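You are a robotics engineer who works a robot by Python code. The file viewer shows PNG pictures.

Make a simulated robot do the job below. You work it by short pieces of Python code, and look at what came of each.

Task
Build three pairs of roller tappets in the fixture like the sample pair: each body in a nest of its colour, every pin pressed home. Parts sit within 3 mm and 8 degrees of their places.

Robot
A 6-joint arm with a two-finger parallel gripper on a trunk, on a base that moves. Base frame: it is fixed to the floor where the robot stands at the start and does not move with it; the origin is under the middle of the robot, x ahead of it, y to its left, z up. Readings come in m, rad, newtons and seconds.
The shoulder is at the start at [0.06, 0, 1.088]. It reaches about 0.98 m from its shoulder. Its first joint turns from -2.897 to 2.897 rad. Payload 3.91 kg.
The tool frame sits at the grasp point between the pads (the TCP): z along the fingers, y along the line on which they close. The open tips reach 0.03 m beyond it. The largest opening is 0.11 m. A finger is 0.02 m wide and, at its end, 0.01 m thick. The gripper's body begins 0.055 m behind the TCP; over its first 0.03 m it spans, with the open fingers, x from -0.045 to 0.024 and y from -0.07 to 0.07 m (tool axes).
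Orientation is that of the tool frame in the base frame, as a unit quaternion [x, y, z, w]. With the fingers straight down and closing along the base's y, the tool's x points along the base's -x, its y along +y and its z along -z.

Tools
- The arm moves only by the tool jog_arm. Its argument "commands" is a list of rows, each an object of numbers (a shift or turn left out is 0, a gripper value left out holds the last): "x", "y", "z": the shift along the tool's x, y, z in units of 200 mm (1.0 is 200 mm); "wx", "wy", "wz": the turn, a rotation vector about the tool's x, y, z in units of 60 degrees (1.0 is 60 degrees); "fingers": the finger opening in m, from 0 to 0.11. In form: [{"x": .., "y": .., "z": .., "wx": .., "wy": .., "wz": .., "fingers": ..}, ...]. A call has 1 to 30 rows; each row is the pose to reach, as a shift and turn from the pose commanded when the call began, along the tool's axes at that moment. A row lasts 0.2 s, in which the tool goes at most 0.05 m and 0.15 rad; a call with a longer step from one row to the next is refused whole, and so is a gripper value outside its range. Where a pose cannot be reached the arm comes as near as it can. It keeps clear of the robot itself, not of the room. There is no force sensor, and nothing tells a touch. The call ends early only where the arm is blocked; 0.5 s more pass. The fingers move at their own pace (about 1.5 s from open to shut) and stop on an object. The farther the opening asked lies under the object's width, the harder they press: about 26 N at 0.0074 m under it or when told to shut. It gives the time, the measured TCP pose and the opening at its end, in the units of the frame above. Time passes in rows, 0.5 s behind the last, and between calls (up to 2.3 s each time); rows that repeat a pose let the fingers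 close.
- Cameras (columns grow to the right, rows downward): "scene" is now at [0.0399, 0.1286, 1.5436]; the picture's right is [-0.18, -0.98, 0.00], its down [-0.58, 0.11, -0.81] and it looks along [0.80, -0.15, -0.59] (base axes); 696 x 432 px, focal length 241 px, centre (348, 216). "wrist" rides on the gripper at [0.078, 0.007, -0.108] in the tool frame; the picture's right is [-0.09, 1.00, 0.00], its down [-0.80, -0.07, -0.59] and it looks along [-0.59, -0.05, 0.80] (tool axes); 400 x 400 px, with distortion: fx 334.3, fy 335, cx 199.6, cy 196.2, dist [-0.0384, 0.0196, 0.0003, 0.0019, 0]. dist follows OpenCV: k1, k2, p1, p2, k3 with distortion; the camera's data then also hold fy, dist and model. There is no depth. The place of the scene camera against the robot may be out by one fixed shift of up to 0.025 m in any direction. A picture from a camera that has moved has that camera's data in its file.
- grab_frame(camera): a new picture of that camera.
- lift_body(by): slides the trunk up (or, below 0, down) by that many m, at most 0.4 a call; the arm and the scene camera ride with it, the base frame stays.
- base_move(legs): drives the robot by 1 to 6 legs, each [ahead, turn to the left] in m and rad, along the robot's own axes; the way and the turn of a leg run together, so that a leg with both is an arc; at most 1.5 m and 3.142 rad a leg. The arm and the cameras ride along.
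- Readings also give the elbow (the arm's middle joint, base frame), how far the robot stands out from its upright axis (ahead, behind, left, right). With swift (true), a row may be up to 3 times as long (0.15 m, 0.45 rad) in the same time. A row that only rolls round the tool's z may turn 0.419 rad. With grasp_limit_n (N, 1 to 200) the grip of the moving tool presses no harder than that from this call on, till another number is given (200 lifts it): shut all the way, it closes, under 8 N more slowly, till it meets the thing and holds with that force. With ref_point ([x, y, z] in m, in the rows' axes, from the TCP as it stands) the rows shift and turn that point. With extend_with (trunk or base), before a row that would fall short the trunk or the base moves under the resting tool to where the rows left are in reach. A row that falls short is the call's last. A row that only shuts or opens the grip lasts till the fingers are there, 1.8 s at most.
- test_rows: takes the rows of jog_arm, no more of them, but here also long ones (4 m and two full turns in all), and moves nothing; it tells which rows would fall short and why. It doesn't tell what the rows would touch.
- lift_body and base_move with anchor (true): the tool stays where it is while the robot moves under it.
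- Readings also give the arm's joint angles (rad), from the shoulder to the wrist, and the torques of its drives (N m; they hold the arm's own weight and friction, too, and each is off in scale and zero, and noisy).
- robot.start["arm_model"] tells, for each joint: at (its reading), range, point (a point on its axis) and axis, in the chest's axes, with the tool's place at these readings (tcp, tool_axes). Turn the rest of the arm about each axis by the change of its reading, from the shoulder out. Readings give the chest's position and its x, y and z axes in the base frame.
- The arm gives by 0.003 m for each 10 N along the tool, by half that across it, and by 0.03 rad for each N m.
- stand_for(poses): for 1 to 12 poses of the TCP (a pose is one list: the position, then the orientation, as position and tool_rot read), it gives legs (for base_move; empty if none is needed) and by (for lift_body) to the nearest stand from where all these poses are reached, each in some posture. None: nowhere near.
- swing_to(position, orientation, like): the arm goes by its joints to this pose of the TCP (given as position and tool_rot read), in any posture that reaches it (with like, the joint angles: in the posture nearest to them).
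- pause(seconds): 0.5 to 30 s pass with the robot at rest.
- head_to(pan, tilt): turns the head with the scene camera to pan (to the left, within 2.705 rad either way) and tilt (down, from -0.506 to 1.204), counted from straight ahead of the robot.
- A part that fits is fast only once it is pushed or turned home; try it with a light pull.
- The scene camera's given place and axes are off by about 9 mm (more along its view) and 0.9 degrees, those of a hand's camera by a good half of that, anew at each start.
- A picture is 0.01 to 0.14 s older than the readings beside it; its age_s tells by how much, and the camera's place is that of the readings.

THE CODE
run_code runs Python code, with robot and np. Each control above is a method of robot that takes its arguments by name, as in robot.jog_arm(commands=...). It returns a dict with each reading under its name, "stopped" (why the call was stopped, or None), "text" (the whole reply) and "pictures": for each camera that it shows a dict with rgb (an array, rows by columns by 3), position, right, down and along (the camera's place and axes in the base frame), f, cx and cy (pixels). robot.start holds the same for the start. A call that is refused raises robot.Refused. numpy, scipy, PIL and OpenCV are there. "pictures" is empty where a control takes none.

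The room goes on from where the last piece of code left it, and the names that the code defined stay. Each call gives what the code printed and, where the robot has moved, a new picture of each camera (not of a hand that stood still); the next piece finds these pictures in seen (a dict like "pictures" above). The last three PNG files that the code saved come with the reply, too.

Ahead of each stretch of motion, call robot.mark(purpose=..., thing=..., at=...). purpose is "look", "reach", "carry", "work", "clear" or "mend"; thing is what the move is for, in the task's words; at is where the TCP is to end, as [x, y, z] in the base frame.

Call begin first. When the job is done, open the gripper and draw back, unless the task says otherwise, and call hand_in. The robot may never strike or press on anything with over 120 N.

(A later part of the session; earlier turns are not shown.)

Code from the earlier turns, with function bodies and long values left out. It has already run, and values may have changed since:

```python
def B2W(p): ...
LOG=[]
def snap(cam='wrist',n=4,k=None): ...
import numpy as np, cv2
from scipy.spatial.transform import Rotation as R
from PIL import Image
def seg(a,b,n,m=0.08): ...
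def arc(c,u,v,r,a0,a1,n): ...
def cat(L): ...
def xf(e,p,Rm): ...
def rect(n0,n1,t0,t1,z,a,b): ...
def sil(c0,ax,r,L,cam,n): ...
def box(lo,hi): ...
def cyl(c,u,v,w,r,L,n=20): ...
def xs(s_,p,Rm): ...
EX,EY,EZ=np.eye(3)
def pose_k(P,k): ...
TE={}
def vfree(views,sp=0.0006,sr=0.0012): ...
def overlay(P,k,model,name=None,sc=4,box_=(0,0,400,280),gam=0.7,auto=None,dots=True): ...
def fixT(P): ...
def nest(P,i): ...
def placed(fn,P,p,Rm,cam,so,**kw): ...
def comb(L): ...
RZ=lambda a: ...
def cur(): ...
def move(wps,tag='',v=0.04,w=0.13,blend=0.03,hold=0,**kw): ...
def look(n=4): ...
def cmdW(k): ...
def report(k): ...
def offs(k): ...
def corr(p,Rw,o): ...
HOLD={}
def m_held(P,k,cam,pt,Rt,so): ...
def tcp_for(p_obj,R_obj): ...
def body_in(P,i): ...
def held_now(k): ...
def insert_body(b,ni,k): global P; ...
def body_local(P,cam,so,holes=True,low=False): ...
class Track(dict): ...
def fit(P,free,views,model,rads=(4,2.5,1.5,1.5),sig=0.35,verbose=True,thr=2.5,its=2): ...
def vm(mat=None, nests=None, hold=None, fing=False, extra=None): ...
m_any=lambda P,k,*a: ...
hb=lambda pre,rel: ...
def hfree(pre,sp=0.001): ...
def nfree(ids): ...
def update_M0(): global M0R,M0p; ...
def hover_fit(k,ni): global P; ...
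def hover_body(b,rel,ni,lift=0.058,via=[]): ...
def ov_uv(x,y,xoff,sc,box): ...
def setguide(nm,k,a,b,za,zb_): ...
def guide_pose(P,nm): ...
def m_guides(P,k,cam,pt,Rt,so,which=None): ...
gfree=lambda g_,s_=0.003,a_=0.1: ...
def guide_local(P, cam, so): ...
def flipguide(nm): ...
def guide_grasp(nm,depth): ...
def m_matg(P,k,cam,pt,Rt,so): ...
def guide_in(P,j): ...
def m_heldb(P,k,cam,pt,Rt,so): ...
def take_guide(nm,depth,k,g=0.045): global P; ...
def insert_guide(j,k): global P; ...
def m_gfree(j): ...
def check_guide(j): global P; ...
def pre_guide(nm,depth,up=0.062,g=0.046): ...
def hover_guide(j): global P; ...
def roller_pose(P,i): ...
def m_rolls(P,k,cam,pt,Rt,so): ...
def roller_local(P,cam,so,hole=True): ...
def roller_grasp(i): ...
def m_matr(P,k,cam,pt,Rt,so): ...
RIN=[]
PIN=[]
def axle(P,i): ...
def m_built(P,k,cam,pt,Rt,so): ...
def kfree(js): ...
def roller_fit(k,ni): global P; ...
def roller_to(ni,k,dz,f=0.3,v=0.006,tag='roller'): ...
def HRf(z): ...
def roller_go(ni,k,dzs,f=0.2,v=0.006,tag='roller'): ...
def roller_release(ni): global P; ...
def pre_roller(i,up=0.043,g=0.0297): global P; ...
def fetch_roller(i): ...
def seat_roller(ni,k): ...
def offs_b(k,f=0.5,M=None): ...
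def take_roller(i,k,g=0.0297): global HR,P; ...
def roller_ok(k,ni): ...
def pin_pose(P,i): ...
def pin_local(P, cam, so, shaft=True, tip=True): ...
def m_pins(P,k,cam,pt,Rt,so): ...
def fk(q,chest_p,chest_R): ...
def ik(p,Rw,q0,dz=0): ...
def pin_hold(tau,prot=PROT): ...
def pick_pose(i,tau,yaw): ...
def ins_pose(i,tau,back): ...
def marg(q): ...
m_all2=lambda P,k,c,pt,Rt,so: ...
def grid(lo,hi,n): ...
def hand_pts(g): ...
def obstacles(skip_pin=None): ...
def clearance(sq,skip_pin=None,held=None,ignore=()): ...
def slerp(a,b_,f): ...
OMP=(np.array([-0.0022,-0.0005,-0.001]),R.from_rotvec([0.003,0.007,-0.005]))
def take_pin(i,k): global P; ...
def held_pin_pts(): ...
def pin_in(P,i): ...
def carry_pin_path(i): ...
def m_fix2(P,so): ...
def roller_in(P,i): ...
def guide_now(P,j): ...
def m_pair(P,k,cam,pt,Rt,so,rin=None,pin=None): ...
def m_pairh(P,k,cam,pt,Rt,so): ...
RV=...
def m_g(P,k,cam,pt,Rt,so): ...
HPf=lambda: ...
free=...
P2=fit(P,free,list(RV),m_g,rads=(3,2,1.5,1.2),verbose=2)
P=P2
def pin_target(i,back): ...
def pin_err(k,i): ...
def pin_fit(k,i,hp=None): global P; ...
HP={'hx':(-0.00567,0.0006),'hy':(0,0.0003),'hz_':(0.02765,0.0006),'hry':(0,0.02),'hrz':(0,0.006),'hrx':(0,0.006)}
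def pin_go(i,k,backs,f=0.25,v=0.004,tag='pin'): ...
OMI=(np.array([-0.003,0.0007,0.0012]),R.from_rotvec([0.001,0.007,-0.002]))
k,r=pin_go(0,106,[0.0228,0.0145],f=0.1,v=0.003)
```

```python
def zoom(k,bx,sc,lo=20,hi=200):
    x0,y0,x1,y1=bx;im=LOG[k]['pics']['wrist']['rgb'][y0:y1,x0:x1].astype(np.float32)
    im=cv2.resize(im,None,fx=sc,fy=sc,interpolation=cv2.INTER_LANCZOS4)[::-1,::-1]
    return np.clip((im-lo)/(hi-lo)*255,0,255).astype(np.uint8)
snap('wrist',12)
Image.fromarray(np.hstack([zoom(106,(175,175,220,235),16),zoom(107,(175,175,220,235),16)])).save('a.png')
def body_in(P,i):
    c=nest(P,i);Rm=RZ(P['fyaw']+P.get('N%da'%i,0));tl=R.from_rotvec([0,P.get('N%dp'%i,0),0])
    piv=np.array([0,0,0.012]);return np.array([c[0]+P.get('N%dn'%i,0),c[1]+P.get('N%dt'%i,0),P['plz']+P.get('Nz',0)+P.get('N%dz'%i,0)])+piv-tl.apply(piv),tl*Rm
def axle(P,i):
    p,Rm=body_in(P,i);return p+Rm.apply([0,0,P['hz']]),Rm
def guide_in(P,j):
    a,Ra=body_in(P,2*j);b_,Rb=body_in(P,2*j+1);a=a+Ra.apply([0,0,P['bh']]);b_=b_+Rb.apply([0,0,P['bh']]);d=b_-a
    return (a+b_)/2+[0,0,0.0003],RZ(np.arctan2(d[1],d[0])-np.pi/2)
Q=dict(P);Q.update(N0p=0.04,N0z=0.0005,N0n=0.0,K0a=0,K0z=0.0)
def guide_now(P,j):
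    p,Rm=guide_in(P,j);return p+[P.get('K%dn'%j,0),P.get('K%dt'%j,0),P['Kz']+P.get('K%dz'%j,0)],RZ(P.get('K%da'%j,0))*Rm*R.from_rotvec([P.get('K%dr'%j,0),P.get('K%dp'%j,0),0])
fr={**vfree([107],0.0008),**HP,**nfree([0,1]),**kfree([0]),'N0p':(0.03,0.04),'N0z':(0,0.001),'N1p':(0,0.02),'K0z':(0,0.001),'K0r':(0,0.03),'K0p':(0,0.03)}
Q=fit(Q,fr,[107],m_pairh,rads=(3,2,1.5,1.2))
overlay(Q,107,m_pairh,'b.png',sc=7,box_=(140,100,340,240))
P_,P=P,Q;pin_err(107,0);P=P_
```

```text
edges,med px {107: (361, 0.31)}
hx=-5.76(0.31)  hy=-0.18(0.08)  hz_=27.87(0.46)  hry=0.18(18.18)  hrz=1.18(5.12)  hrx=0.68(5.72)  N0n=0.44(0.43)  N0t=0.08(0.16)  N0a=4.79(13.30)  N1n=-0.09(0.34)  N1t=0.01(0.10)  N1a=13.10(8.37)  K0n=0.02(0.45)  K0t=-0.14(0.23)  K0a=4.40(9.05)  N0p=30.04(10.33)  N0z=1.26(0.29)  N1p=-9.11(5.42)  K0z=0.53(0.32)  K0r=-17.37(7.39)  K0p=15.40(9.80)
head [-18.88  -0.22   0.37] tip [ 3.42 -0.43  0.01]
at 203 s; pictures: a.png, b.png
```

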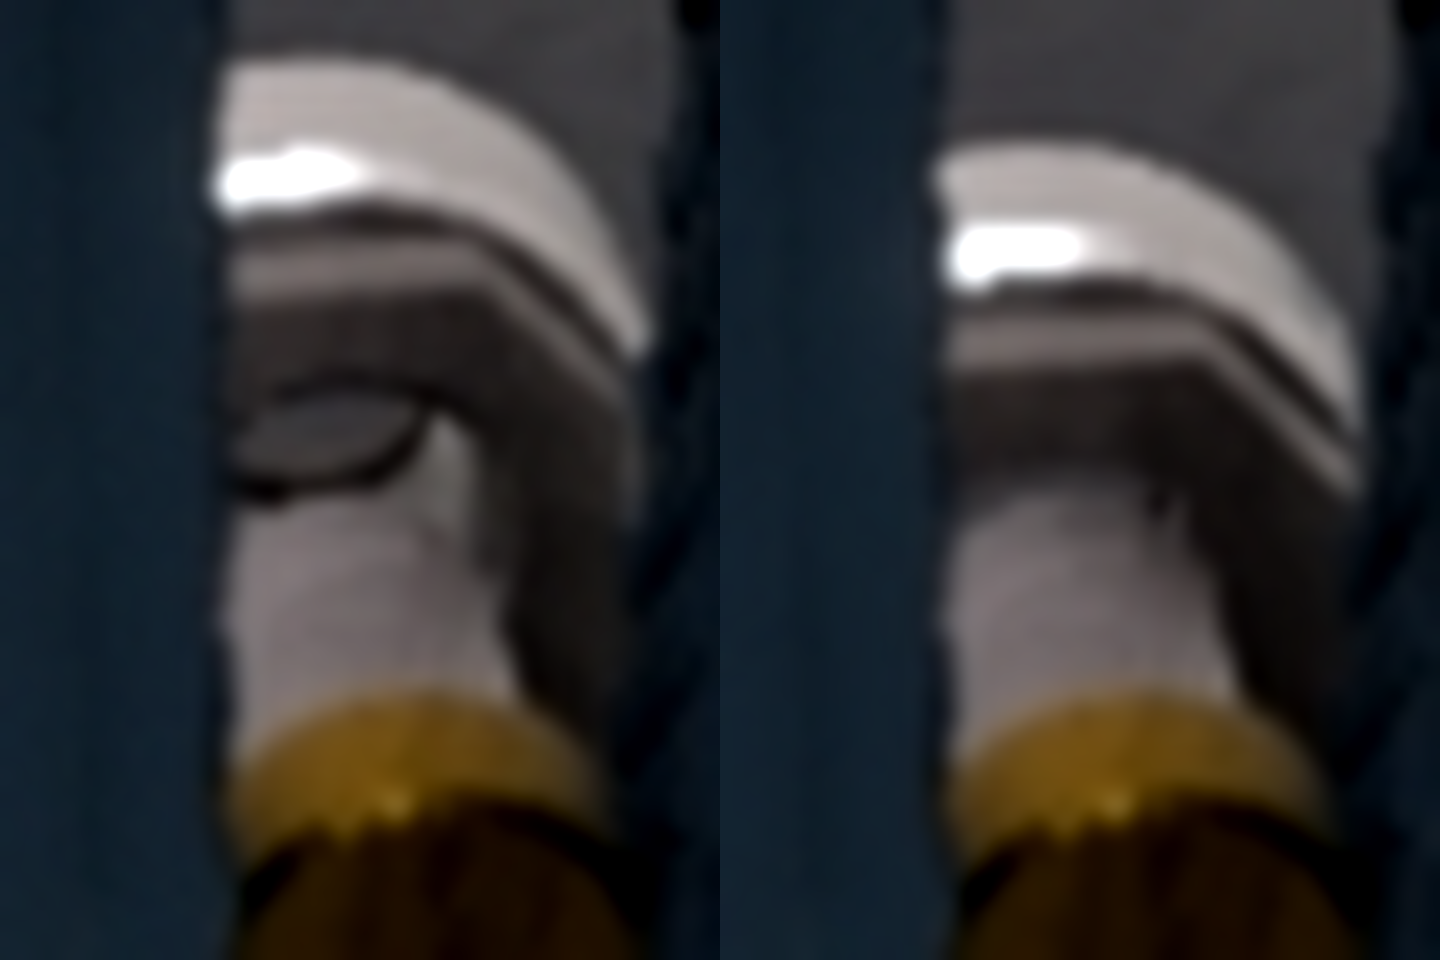

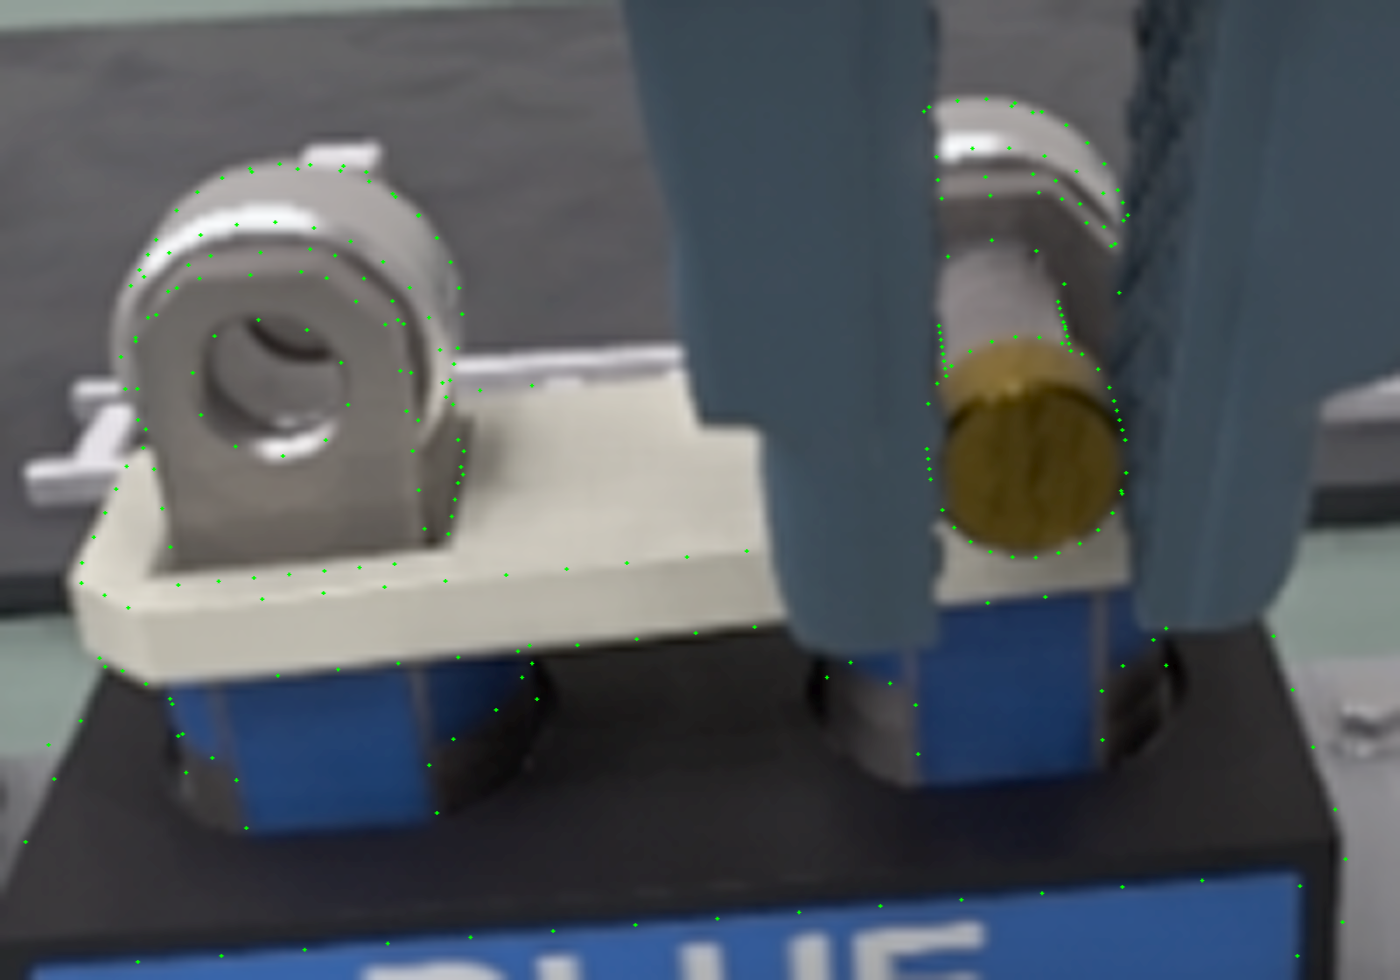

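```python
def nudge(d,v=0.003,tag='nudge',g=None):
    p0,R0_=cur();r=move([(p0+np.array(d),R0_,g,v)],tag,blend=0);return look(8),r
def pin_fit2(k,i,hp=None):
    global P
    j=i//2;o=i^1
    P=fit(P,vfree([k],0.0012,0.002),[k],lambda P,k,c,pt,Rt,so:comb([m_fix2(P,so),(seg((0,0,0),(0,0,1),1),m_held(P,k,c,pt,Rt,so)[1])]),rads=(4,2.5),verbose=False)
    fr={**vfree([k],0.0008),**(hp or HP),**nfree([i,o]),**kfree([j]),'N%dp'%i:(0,0.03),'N%dz'%i:(0,0.0007),'K%dz'%j:(0,0.0005),'K%dr'%j:(0,0.02),'K%dp'%j:(0,0.02)}
    P=fit(P,fr,[k],m_pairh,rads=(3,2,1.5,1.2));report(k);print(LOG[k]['joint torques']);return pin_err(k,i)
k,r=nudge([0,0,-0.002]);pin_fit2(k,0)
Image.fromarray(np.hstack([zoom(107,(175,175,220,235),12),zoom(k,(175,175,220,235),12)])).save('a.png')
```

```text
# 108 t 203.0 W [ 0.5028 -0.4645  0.9811] err mm [-7.2  1.5  3.3] rot err deg [-0.23  0.32 -0.49] grip 0.0127 q [0.445, -0.14, 0.0, 2.121, 0.312, 0.716, -0.632] chest z 0.8697 stopped None
edges,med px {108: (355, 0.34)}
hx=-5.75(0.31)  hy=-0.29(0.08)  hz_=27.64(0.46)  hry=-7.65(18.37)  hrz=1.29(5.13)  hrx=0.74(5.73)  N0n=0.45(0.43)  N0t=0.05(0.17)  N0a=20.82(14.11)  N1n=-0.36(0.20)  N1t=0.12(0.10)  N1a=7.88(7.92)  K0n=0.38(0.42)  K0t=-0.22(0.21)  K0a=5.07(8.72)  N0p=19.94(10.86)  N0z=1.26(0.29)  K0z=0.84(0.28)  K0r=-20.07(6.59)  K0p=-5.61(9.89)
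view 108 actual-cmd mm [-6.57  1.03  3.24] deg [-0.17  0.27 -0.55] | d [ 0.2 -1.1  0.2  0.9  0.2 -0.2]
[-0.77, -5.47, -0.5, -8.78, 0.4, -0.8, 0.11]
head [-18.8    0.17  -0.41] tip [ 3.5  -0.25 -0.53]
at 203 s; pictures: scene, wrist, a.png
```

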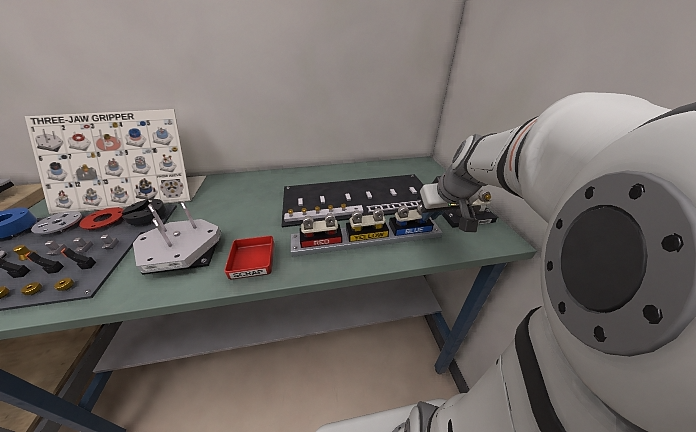

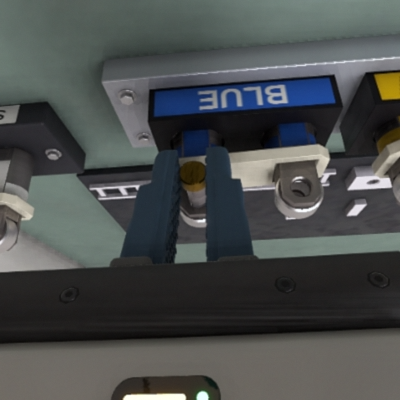

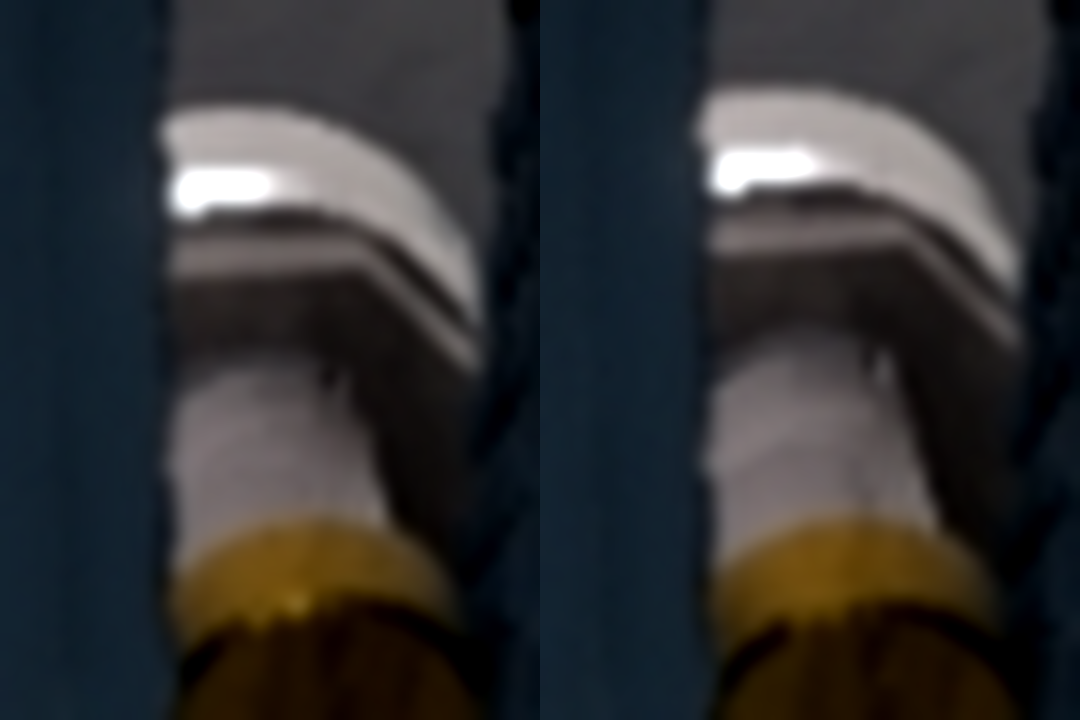

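```python
k,r=nudge([0.004,0,0.0003],v=0.002);pin_fit2(k,0)
Image.fromarray(np.hstack([zoom(108,(165,150,230,235),9),zoom(k,(165,150,230,235),9)])).save('a.png')
```

```text
# 109 t 204.3 W [ 0.5096 -0.4654  0.9809] err mm [-4.4  0.6  2.8] rot err deg [-0.1   0.41 -0.46] grip 0.0126 q [0.438, -0.129, 0.0, 2.11, 0.309, 0.714, -0.623] chest z 0.8697 stopped None
edges,med px {109: (339, 0.3)}
hx=-5.75(0.32)  hy=-0.09(0.09)  hz_=27.84(0.47)  hry=-1.38(19.24)  hrz=0.45(5.52)  hrx=0.26(5.85)  N0n=0.46(0.41)  N0t=0.34(0.15)  N0a=5.37(14.02)  N1n=-0.36(0.20)  N1t=-0.05(0.10)  N1a=5.79(7.95)  K0n=0.42(0.41)  K0t=0.25(0.19)  K0a=1.42(8.82)  N0p=34.69(8.96)  N0z=1.09(0.26)  K0z=0.43(0.26)  K0r=-16.23(6.46)  K0p=14.83(7.97)
view 109 actual-cmd mm [-5.68  1.21  2.32] deg [-0.03  0.42 -0.48] | d [-0.8 -0.2 -1.1  0.7  0.3 -0.1]
[-0.19, -6.24, -0.68, -9.53, 0.39, -0.71, 0.08]
head [-14.62   0.11  -1.08] tip [ 7.68 -0.1  -1.4 ]
at 204 s; pictures: scene, wrist, a.png
```

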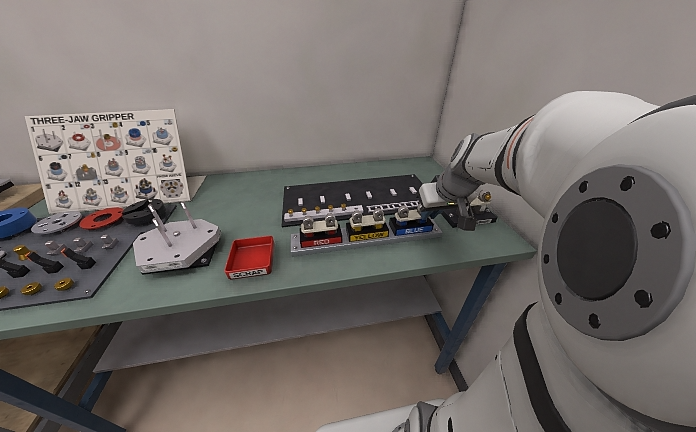

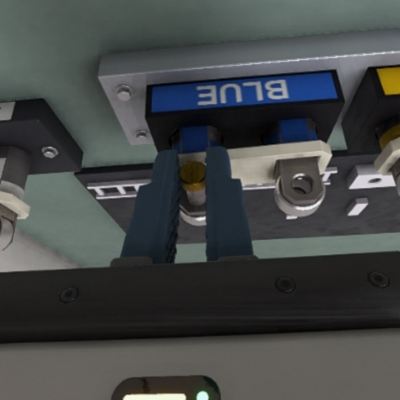

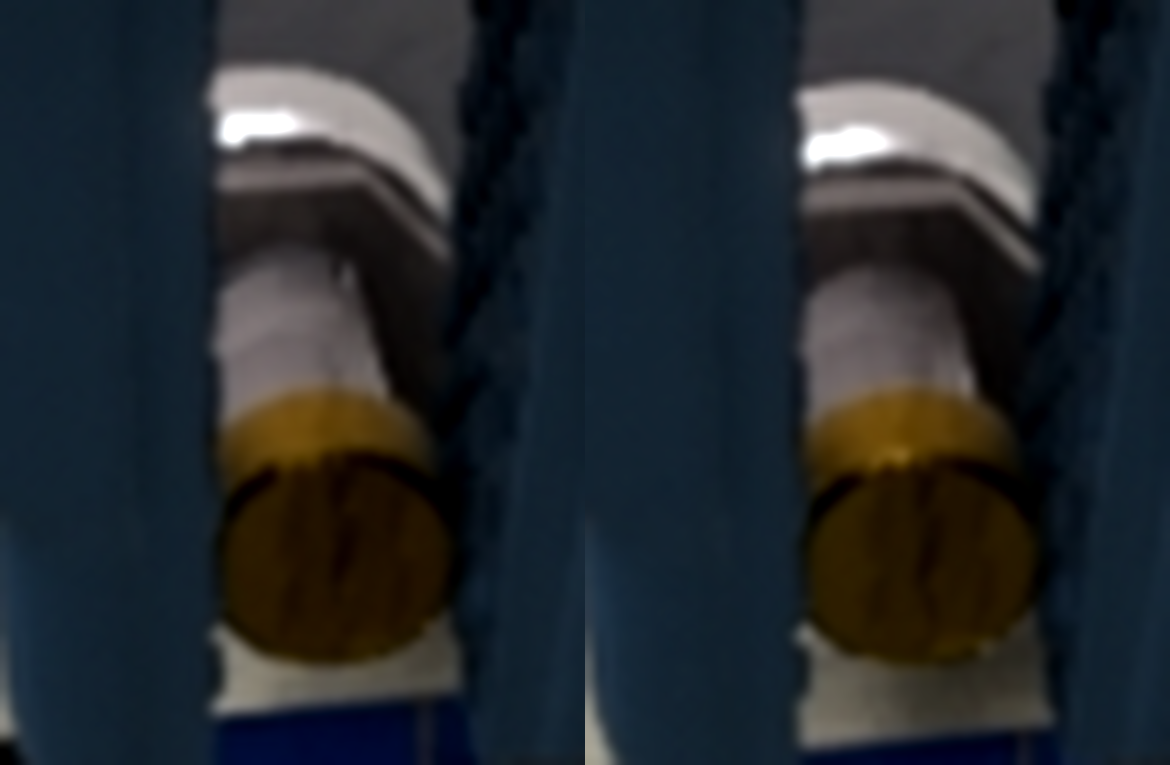

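```python
k,r=nudge([0.0075,0,0.0],v=0.003);pin_fit2(k,0)
overlay(P,k,m_pairh,'a.png',sc=6,box_=(130,100,340,240));None
```

```text
# 110 t 205.2 W [ 0.5106 -0.4642  0.9814] err mm [-10.9   1.8   3.3] rot err deg [-0.04  1.1  -0.23] grip 0.0127 q [0.433, -0.115, 0.0, 2.094, 0.295, 0.726, -0.607] chest z 0.8704 stopped None
edges,med px {110: (336, 0.3)}
hx=-5.59(0.32)  hy=0.06(0.09)  hz_=27.92(0.47)  hry=5.03(19.17)  hrz=-2.15(5.56)  hrx=-1.25(5.86)  N0n=0.31(0.40)  N0t=0.14(0.15)  N0a=19.10(13.62)  N1n=-0.45(0.19)  N1t=-0.02(0.10)  N1a=10.42(8.05)  K0n=0.34(0.40)  K0t=0.36(0.19)  K0a=2.37(8.73)  N0p=30.31(9.45)  N0z=1.61(0.27)  K0z=0.40(0.28)  K0r=-19.27(6.61)  K0p=18.67(9.61)
view 110 actual-cmd mm [-10.89   1.12   2.61] deg [-0.    1.11 -0.35] | d [-0.4 -1.  -0.7  1.   0.4 -0.4]
[-2.81, -5.24, -0.17, -13.54, 1.49, -3.07, 0.18]
head [-12.31   0.57  -1.67] tip [ 9.98  0.33 -2.4 ]
at 205 s; pictures: scene, wrist, a.png
```

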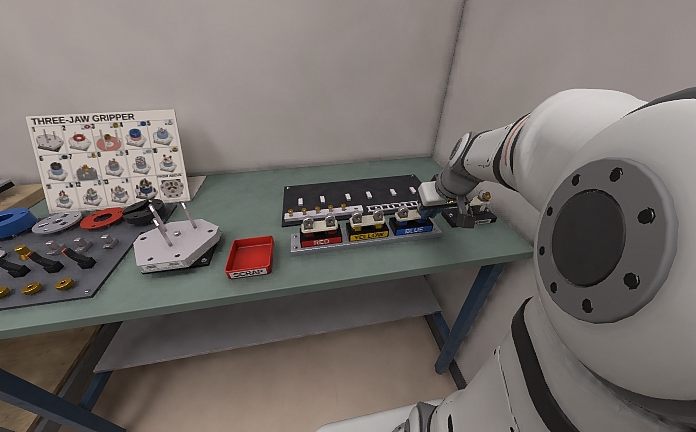

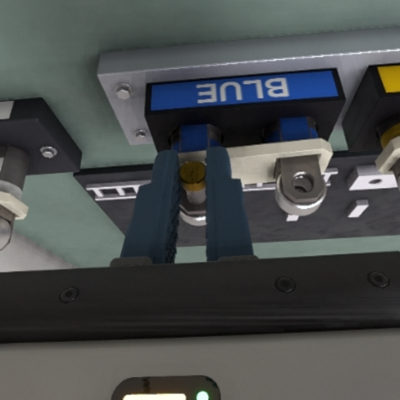

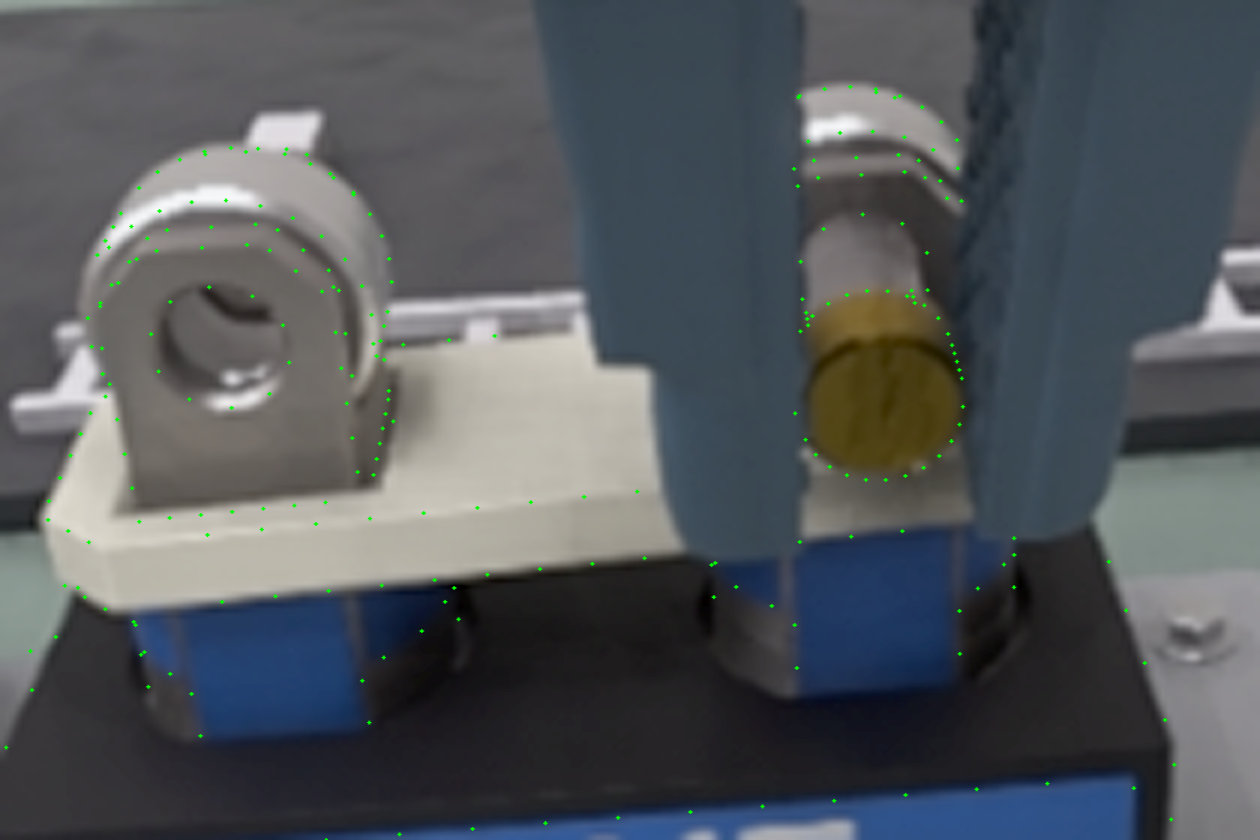

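```python
k,r=nudge([-0.004,0,0.0021],v=0.003)
HP2=dict(HP);HP2['hry']=(0,0.08)
def pin_local(P,cam,so,shaft=True,tip=True):   # origin under the head, +x toward the tip
    r,l,c=P['phr'],P['phl'],P['pc'];a0=np.degrees(np.arctan2(cam[2],cam[1]))
    L=[arc((0,0,0),EY,EZ,r,a0-70,a0+70,12),arc((-l+c,0,0),EY,EZ,r,a0+110,a0+250,12),sil((-l+c,0,0),EX,r,l-c,cam,4),arc((-l+P['pe'],0,0),EY,EZ,r-P['pe2'],a0-60,a0+60,10)]
    if shaft:
        L+=[sil((0,0,0),EX,P['psr'],P['pl']-0.002,cam,14)]
        if tip: L.append(arc((P['pl'],0,0),EY,EZ,P['psr']-P.get('ptc',0.001),a0-75,a0+75,8))
    return cat(L),[cyl((-l+c,0,0),EY,EZ,EX,r,l-c,24),cyl((-l+0.0004,0,0),EY,EZ,EX,r-c,l,24),cyl((0,0,0),EY,EZ,EX,P['psr'],P['pl']-0.002,16)] if so else []
P.update(pe=0.0005,pe2=0.0001);HOLD['fn']=pin_local
Image.fromarray(np.hstack([zoom(k_,(172,150,220,235),8,10,170) for k_ in(106,107,110,k)])).save('a.png')
pin_fit2(k,0,HP2);overlay(P,k,m_pairh,'b.png',sc=6,box_=(130,100,340,240));None
```

```text
# 111 t 206.2 W [ 0.511  -0.4642  0.9813] err mm [-6.5  1.9  1.1] rot err deg [-0.11  1.   -0.48] grip 0.0126 q [0.433, -0.119, 0.0, 2.096, 0.295, 0.726, -0.607] chest z 0.8699 stopped None
edges,med px {111: (343, 0.3)}
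hx=-5.68(0.33)  hy=0.08(0.09)  hz_=27.93(0.48)  hry=-25.34(21.37)  hrz=-2.11(5.52)  hrx=-1.18(5.85)  N0n=0.33(0.40)  N0t=0.20(0.15)  N0a=2.36(13.95)  N1n=-0.30(0.19)  N1t=0.06(0.10)  N1a=7.52(7.96)  K0n=0.38(0.40)  K0t=0.21(0.18)  K0a=1.34(8.59)  N0p=20.55(9.35)  N0z=1.90(0.28)  K0z=0.64(0.27)  K0r=-23.85(6.40)  K0p=0.15(7.76)
view 111 actual-cmd mm [-6.71  1.31  0.46] deg [-0.04  1.03 -0.45] | d [-0.4 -0.6 -0.1  1.2  0.3 -0.1]
[-1.0, -7.22, -0.17, -12.41, 0.92, -1.9, 0.12]
head [-11.54   0.48  -1.96] tip [10.76  0.38 -1.98]
at 206 s; pictures: scene, wrist, a.png, b.png
```

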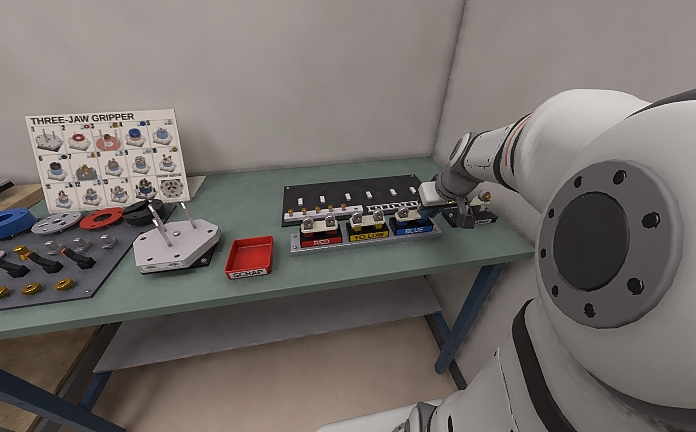

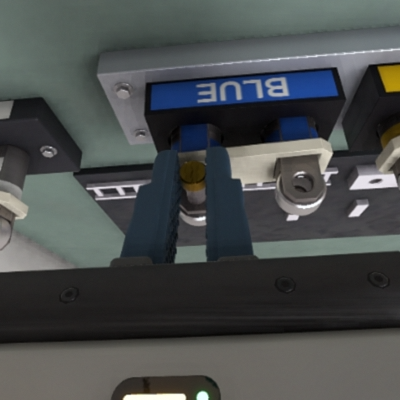

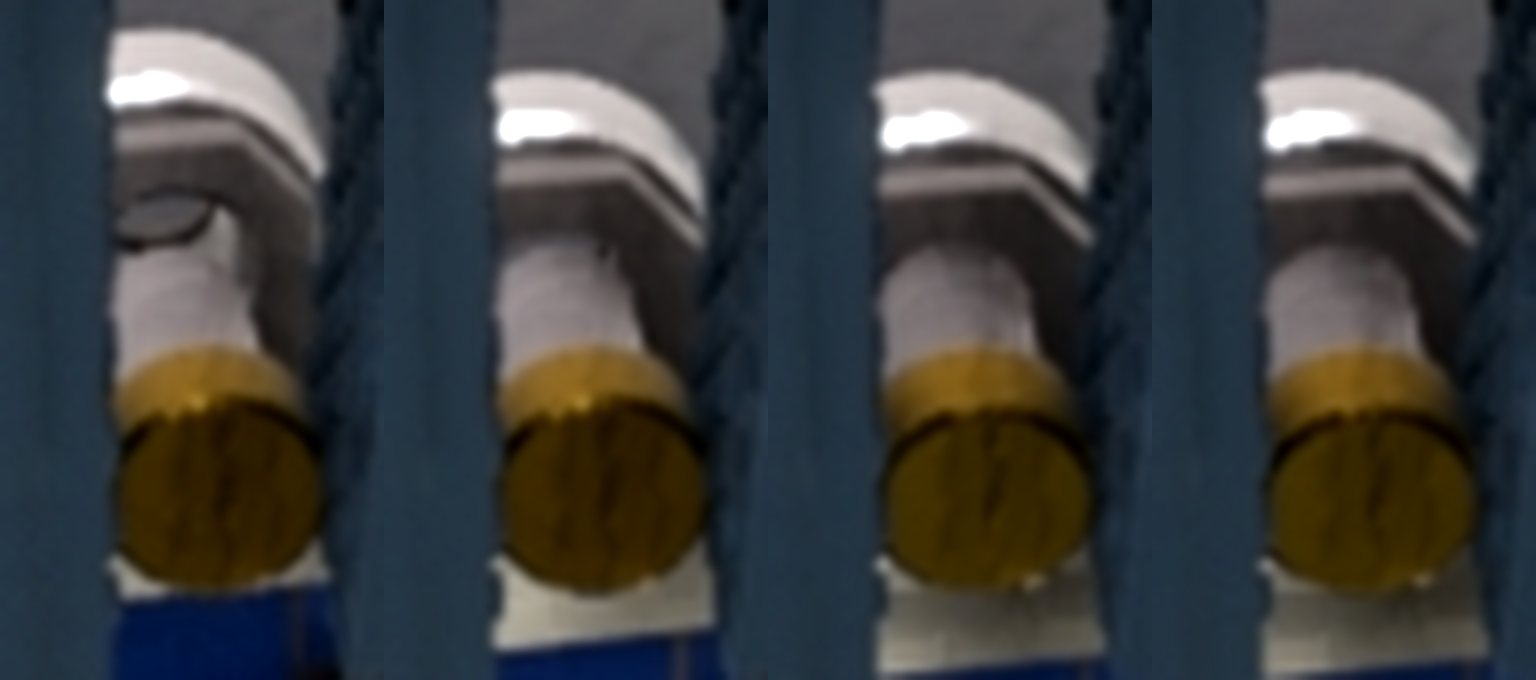

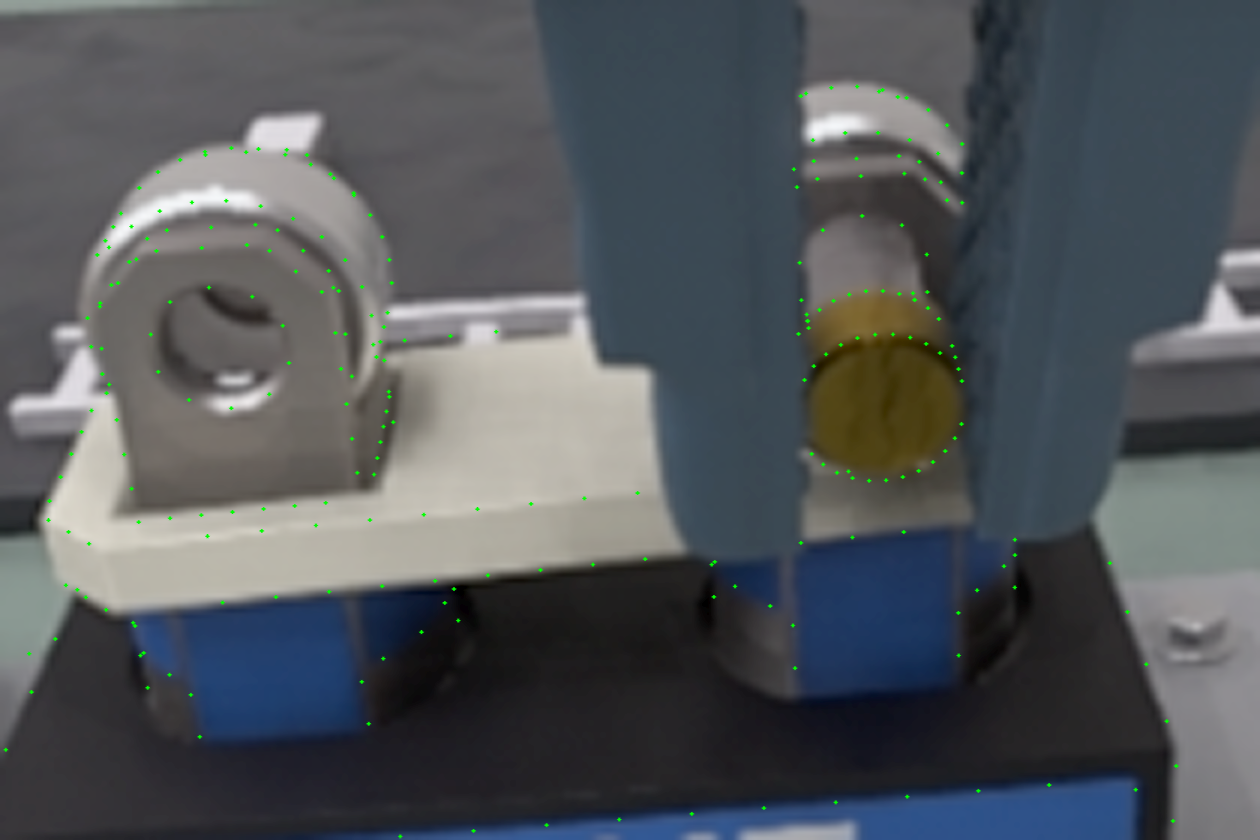

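```python
import inspect
print(HP,OMI,OMP)
for k in range(103,len(LOG)):
    print(k,LOG[k].get('tag'),np.round(cmdW(k)[0]*1000,1),np.round(B2W(LOG[k]['position'])*1000,1) if 'position' in LOG[k] else None,LOG[k]['grip_width'],np.round(LOG[k]['joint torques'],1))
k=len(LOG)-1
Image.fromarray(zoom(k,(100,60,300,260),5)).save('a.png')
Image.fromarray(zoom(k,(0,0,400,400),2.4,0,255)).save('b.png')
```

```text
{'hx': (-0.00567, 0.0006), 'hy': (0, 0.0003), 'hz_': (0.02765, 0.0006), 'hry': (0, 0.02), 'hrz': (0, 0.006), 'hrx': (0, 0.006)} (array([-0.003 ,  0.0007,  0.0012]), Rotation.from_matrix(array([[ 9.99973500e-01,  2.00348198e-03,  6.99893700e-03],
                            [-1.99648202e-03,  9.99997500e-01, -1.00699097e-03],
                            [-7.00093700e-03,  9.92991032e-04,  9.99975000e-01]]))) (array([-0.0022, -0.0005, -0.001 ]), Rotation.from_matrix(array([[ 0.999963  ,  0.00501043,  0.0069924 ],
                            [-0.00498943,  0.999983  , -0.00301746],
                            [-0.0070074 ,  0.00298246,  0.999971  ]])))
103 down pin [ 678.1 -326.8  928.2] [ 675.4 -325.7  929.4] 0.0238 [ -0.4 -22.9  -0.2  -8.4   0.8   0.5   0.2]
104 grip [ 678.1 -326.8  928.2] [ 675.6 -325.6  929.1] 0.0127 [  0.1 -22.9  -0.3  -8.6   0.8   0.6   0.1]
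105 hover pin [ 494.  -465.2  980.7] [ 490.7 -463.6  981.6] 0.0127 [ 0.3 -6.3  0.  -9.7  0.3 -0.6  0.1]
106 pin [ 500.7 -465.4  979. ] [ 498.2 -464.1  979.8] 0.0127 [ 0.1 -7.3 -0.3 -9.7  0.2 -0.6  0.1]
107 pin [ 510.  -466.   979.8] [ 504.7 -465.1  982.3] 0.0127 [  0.5  -5.   -0.3 -10.2   0.3  -1.    0.2]
108 nudge [ 510.  -466.   977.8] [ 502.8 -464.5  981.1] 0.0127 [-0.8 -5.5 -0.5 -8.8  0.4 -0.8  0.1]
109 nudge [ 514.  -466.   978.1] [ 509.6 -465.4  980.9] 0.0126 [-0.2 -6.2 -0.7 -9.5  0.4 -0.7  0.1]
110 nudge [ 521.5 -466.   978.1] [ 510.6 -464.2  981.4] 0.0127 [ -2.8  -5.2  -0.2 -13.5   1.5  -3.1   0.2]
111 nudge [ 517.5 -466.   980.2] [ 511.  -464.2  981.3] 0.0126 [ -1.   -7.2  -0.2 -12.4   0.9  -1.9   0.1]
at 206 s; pictures: a.png, b.png
```

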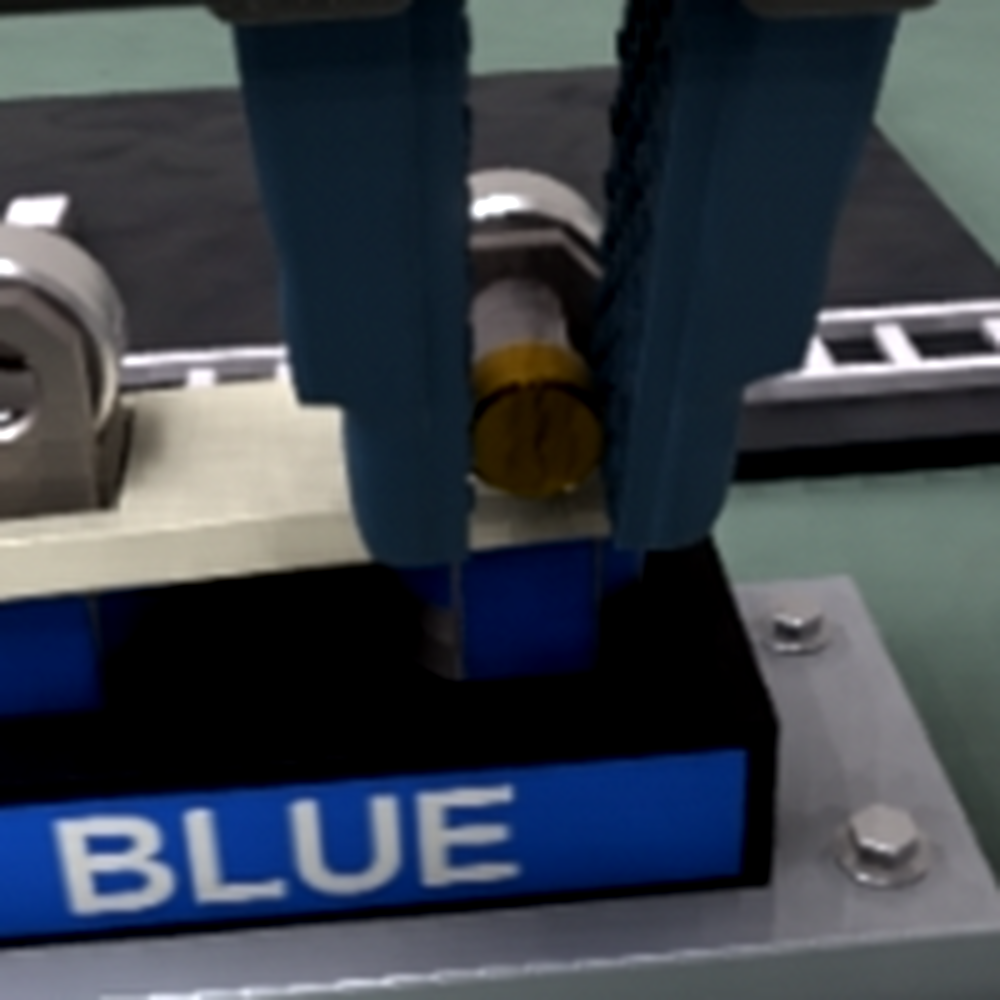

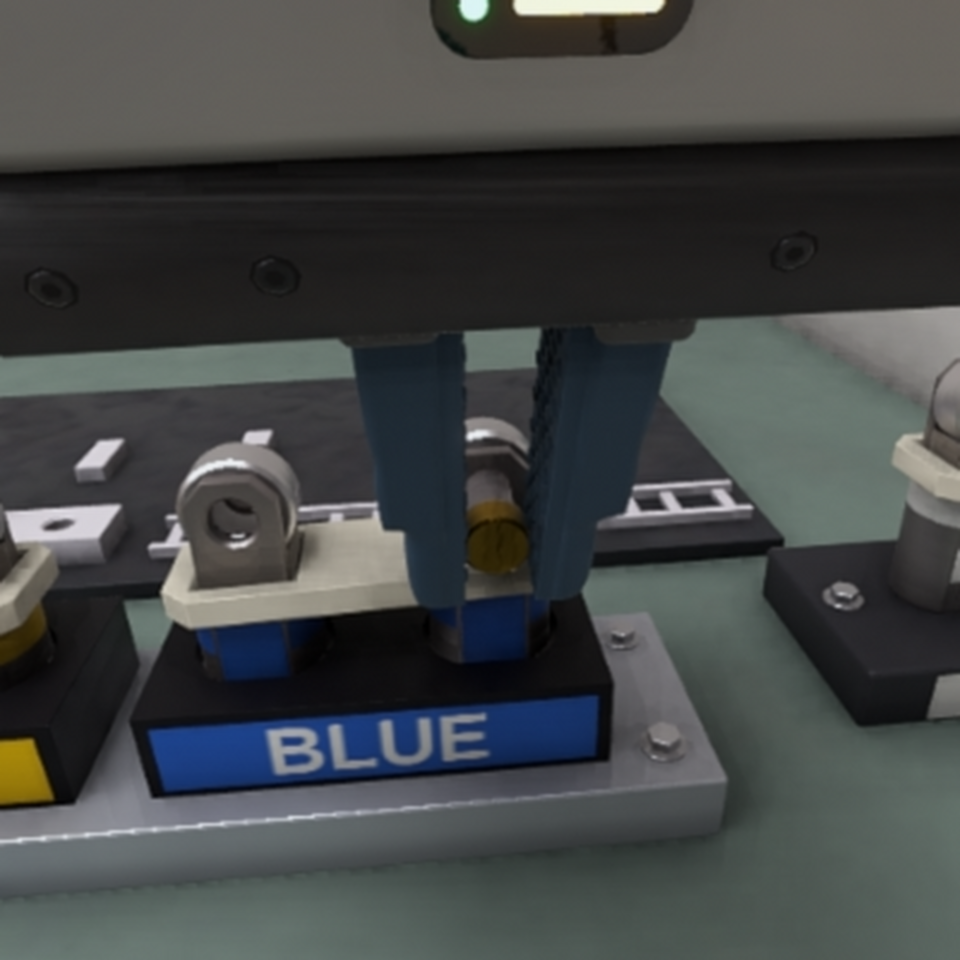

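```python
ims=[zoom(k,(150,130,240,250),4,10,180) for k in range(106,112)]
Image.fromarray(np.vstack([np.hstack(ims[:3]),np.hstack(ims[3:])])).save('a.png')
ims=[zoom(k,(140,100,350,250),2.4,10,200) for k in range(106,112)]
Image.fromarray(np.vstack([np.hstack(ims[:2]),np.hstack(ims[2:4]),np.hstack(ims[4:])])).save('b.png')
for k in range(105,112): report(k); print(np.round(pose_k(P,k)[0]*1000,2))
print({n:round(P[n]*1000,2) for n in P if n[0] in 'NKJh'})
```

```text
view 105 actual-cmd mm [-4.25  0.72  1.45] deg [ 0.07  0.67 -0.14] | d [-0.4 -0.7  0.2  0.6  0.4 -0.2]
[ 489.73 -464.49  982.12]
view 106 actual-cmd mm [-4.04  0.89  0.55] deg [ 0.27  0.56 -0.27] | d [-0.5 -0.9 -0.5 -0.   0.4  0.3]
[ 496.69 -464.54  979.6 ]
view 107 actual-cmd mm [-6.12  0.73  2.17] deg [-0.05  0.44 -0.43] | d [-0.8 -0.4 -0.7  1.3  0.2 -0.4]
[ 503.86 -465.31  982.01]
view 108 actual-cmd mm [-6.57  1.03  3.24] deg [-0.17  0.27 -0.55] | d [ 0.2 -1.1  0.2  0.9  0.2 -0.2]
[ 503.4  -465.01  981.07]
view 109 actual-cmd mm [-5.68  1.21  2.32] deg [-0.03  0.42 -0.48] | d [-0.8 -0.2 -1.1  0.7  0.3 -0.1]
[ 508.29 -464.82  980.45]
view 110 actual-cmd mm [-10.89   1.12   2.61] deg [-0.    1.11 -0.35] | d [-0.4 -1.  -0.7  1.   0.4 -0.4]
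[ 510.59 -464.92  980.74]
view 111 actual-cmd mm [-6.71  1.31  0.46] deg [-0.04  1.03 -0.45] | d [-0.4 -0.6 -0.1  1.2  0.3 -0.1]
[ 510.77 -464.73  980.69]
{'hsp': np.float64(28.12), 'hr': np.float64(15.72), 'hflat': np.float64(12.37), 'hz': np.float64(63.12), 'hx': np.float64(-5.68), 'hy': np.float64(0.08), 'hz_': np.float64(27.93), 'hrx': np.float64(-1.18), 'hry': np.float64(-25.34), 'hrz': np.float64(-2.11), 'hr2': np.float64(16.7), 'hch': np.float64(2.16), 'hB0x': np.float64(1.02), 'hB0y': np.float64(-0.03), 'hB0z_': np.float64(74.96), 'hB0rx': np.float64(-1.34), 'hB0ry': np.float64(3.71), 'hB0rz': np.float64(2.04), 'hY1x': np.float64(0.39), 'hY1y': np.float64(-0.15), 'hY1z_': np.float64(76.1), 'hY1rx': np.float64(0.97), 'hY1ry': np.float64(2.85), 'hY1rz': np.float64(2.87), 'hB1x': np.float64(0.35), 'hB1y': np.float64(0.07), 'hB1z_': np.float64(74.68), 'hB1rx': np.float64(-3.55), 'hB1ry': np.float64(-2.87), 'hB1rz': np.float64(3.19), 'hY0x': np.float64(0.65), 'hY0y': np.float64(-0.09), 'hY0z_': np.float64(75.88), 'hY0rx': np.float64(-0.47), 'hY0ry': np.float64(-0.27), 'hY0rz': np.float64(4.55), 'Nz': np.float64(-0.76), 'N0n': np.float64(0.33), 'N0t': np.float64(0.2), 'N0a': np.float64(2.36), 'N1n': np.float64(-0.3), 'N1t': np.float64(0.06), 'N1a': np.float64(7.52), 'N2n': np.float64(0.35), 'N2t': np.float64(-0.52), 'N2a': np.float64(2.41), 'N4n': np.float64(0.79), 'N4t': np.float64(-0.02), 'N4a': np.float64(-0.19), 'N5n': np.float64(0.47), 'N5t': np.float64(-0.48), 'N5a': np.float64(-2.08), 'N3n': np.float64(0.21), 'N3t': np.float64(-0.35), 'N3a': np.float64(2.84), 'K0n': np.float64(0.38), 'K0t': np.float64(0.21), 'K0a': np.float64(1.34), 'K1n': np.float64(0.41), 'K1t': np.float64(0.3), 'K1a': np.float64(1.2), 'K2n': np.float64(-0.53), 'K2t': np.float64(0.59), 'K2a':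 np.float64(-5.75), 'Kz': np.float64(0.51), 'N0p': np.float64(20.55), 'N0z': np.float64(1.9), 'K0z': np.float64(0.64), 'K0r': np.float64(-23.85), 'K0p': np.float64(0.15)}
at 206 s; pictures: a.png, b.png
```

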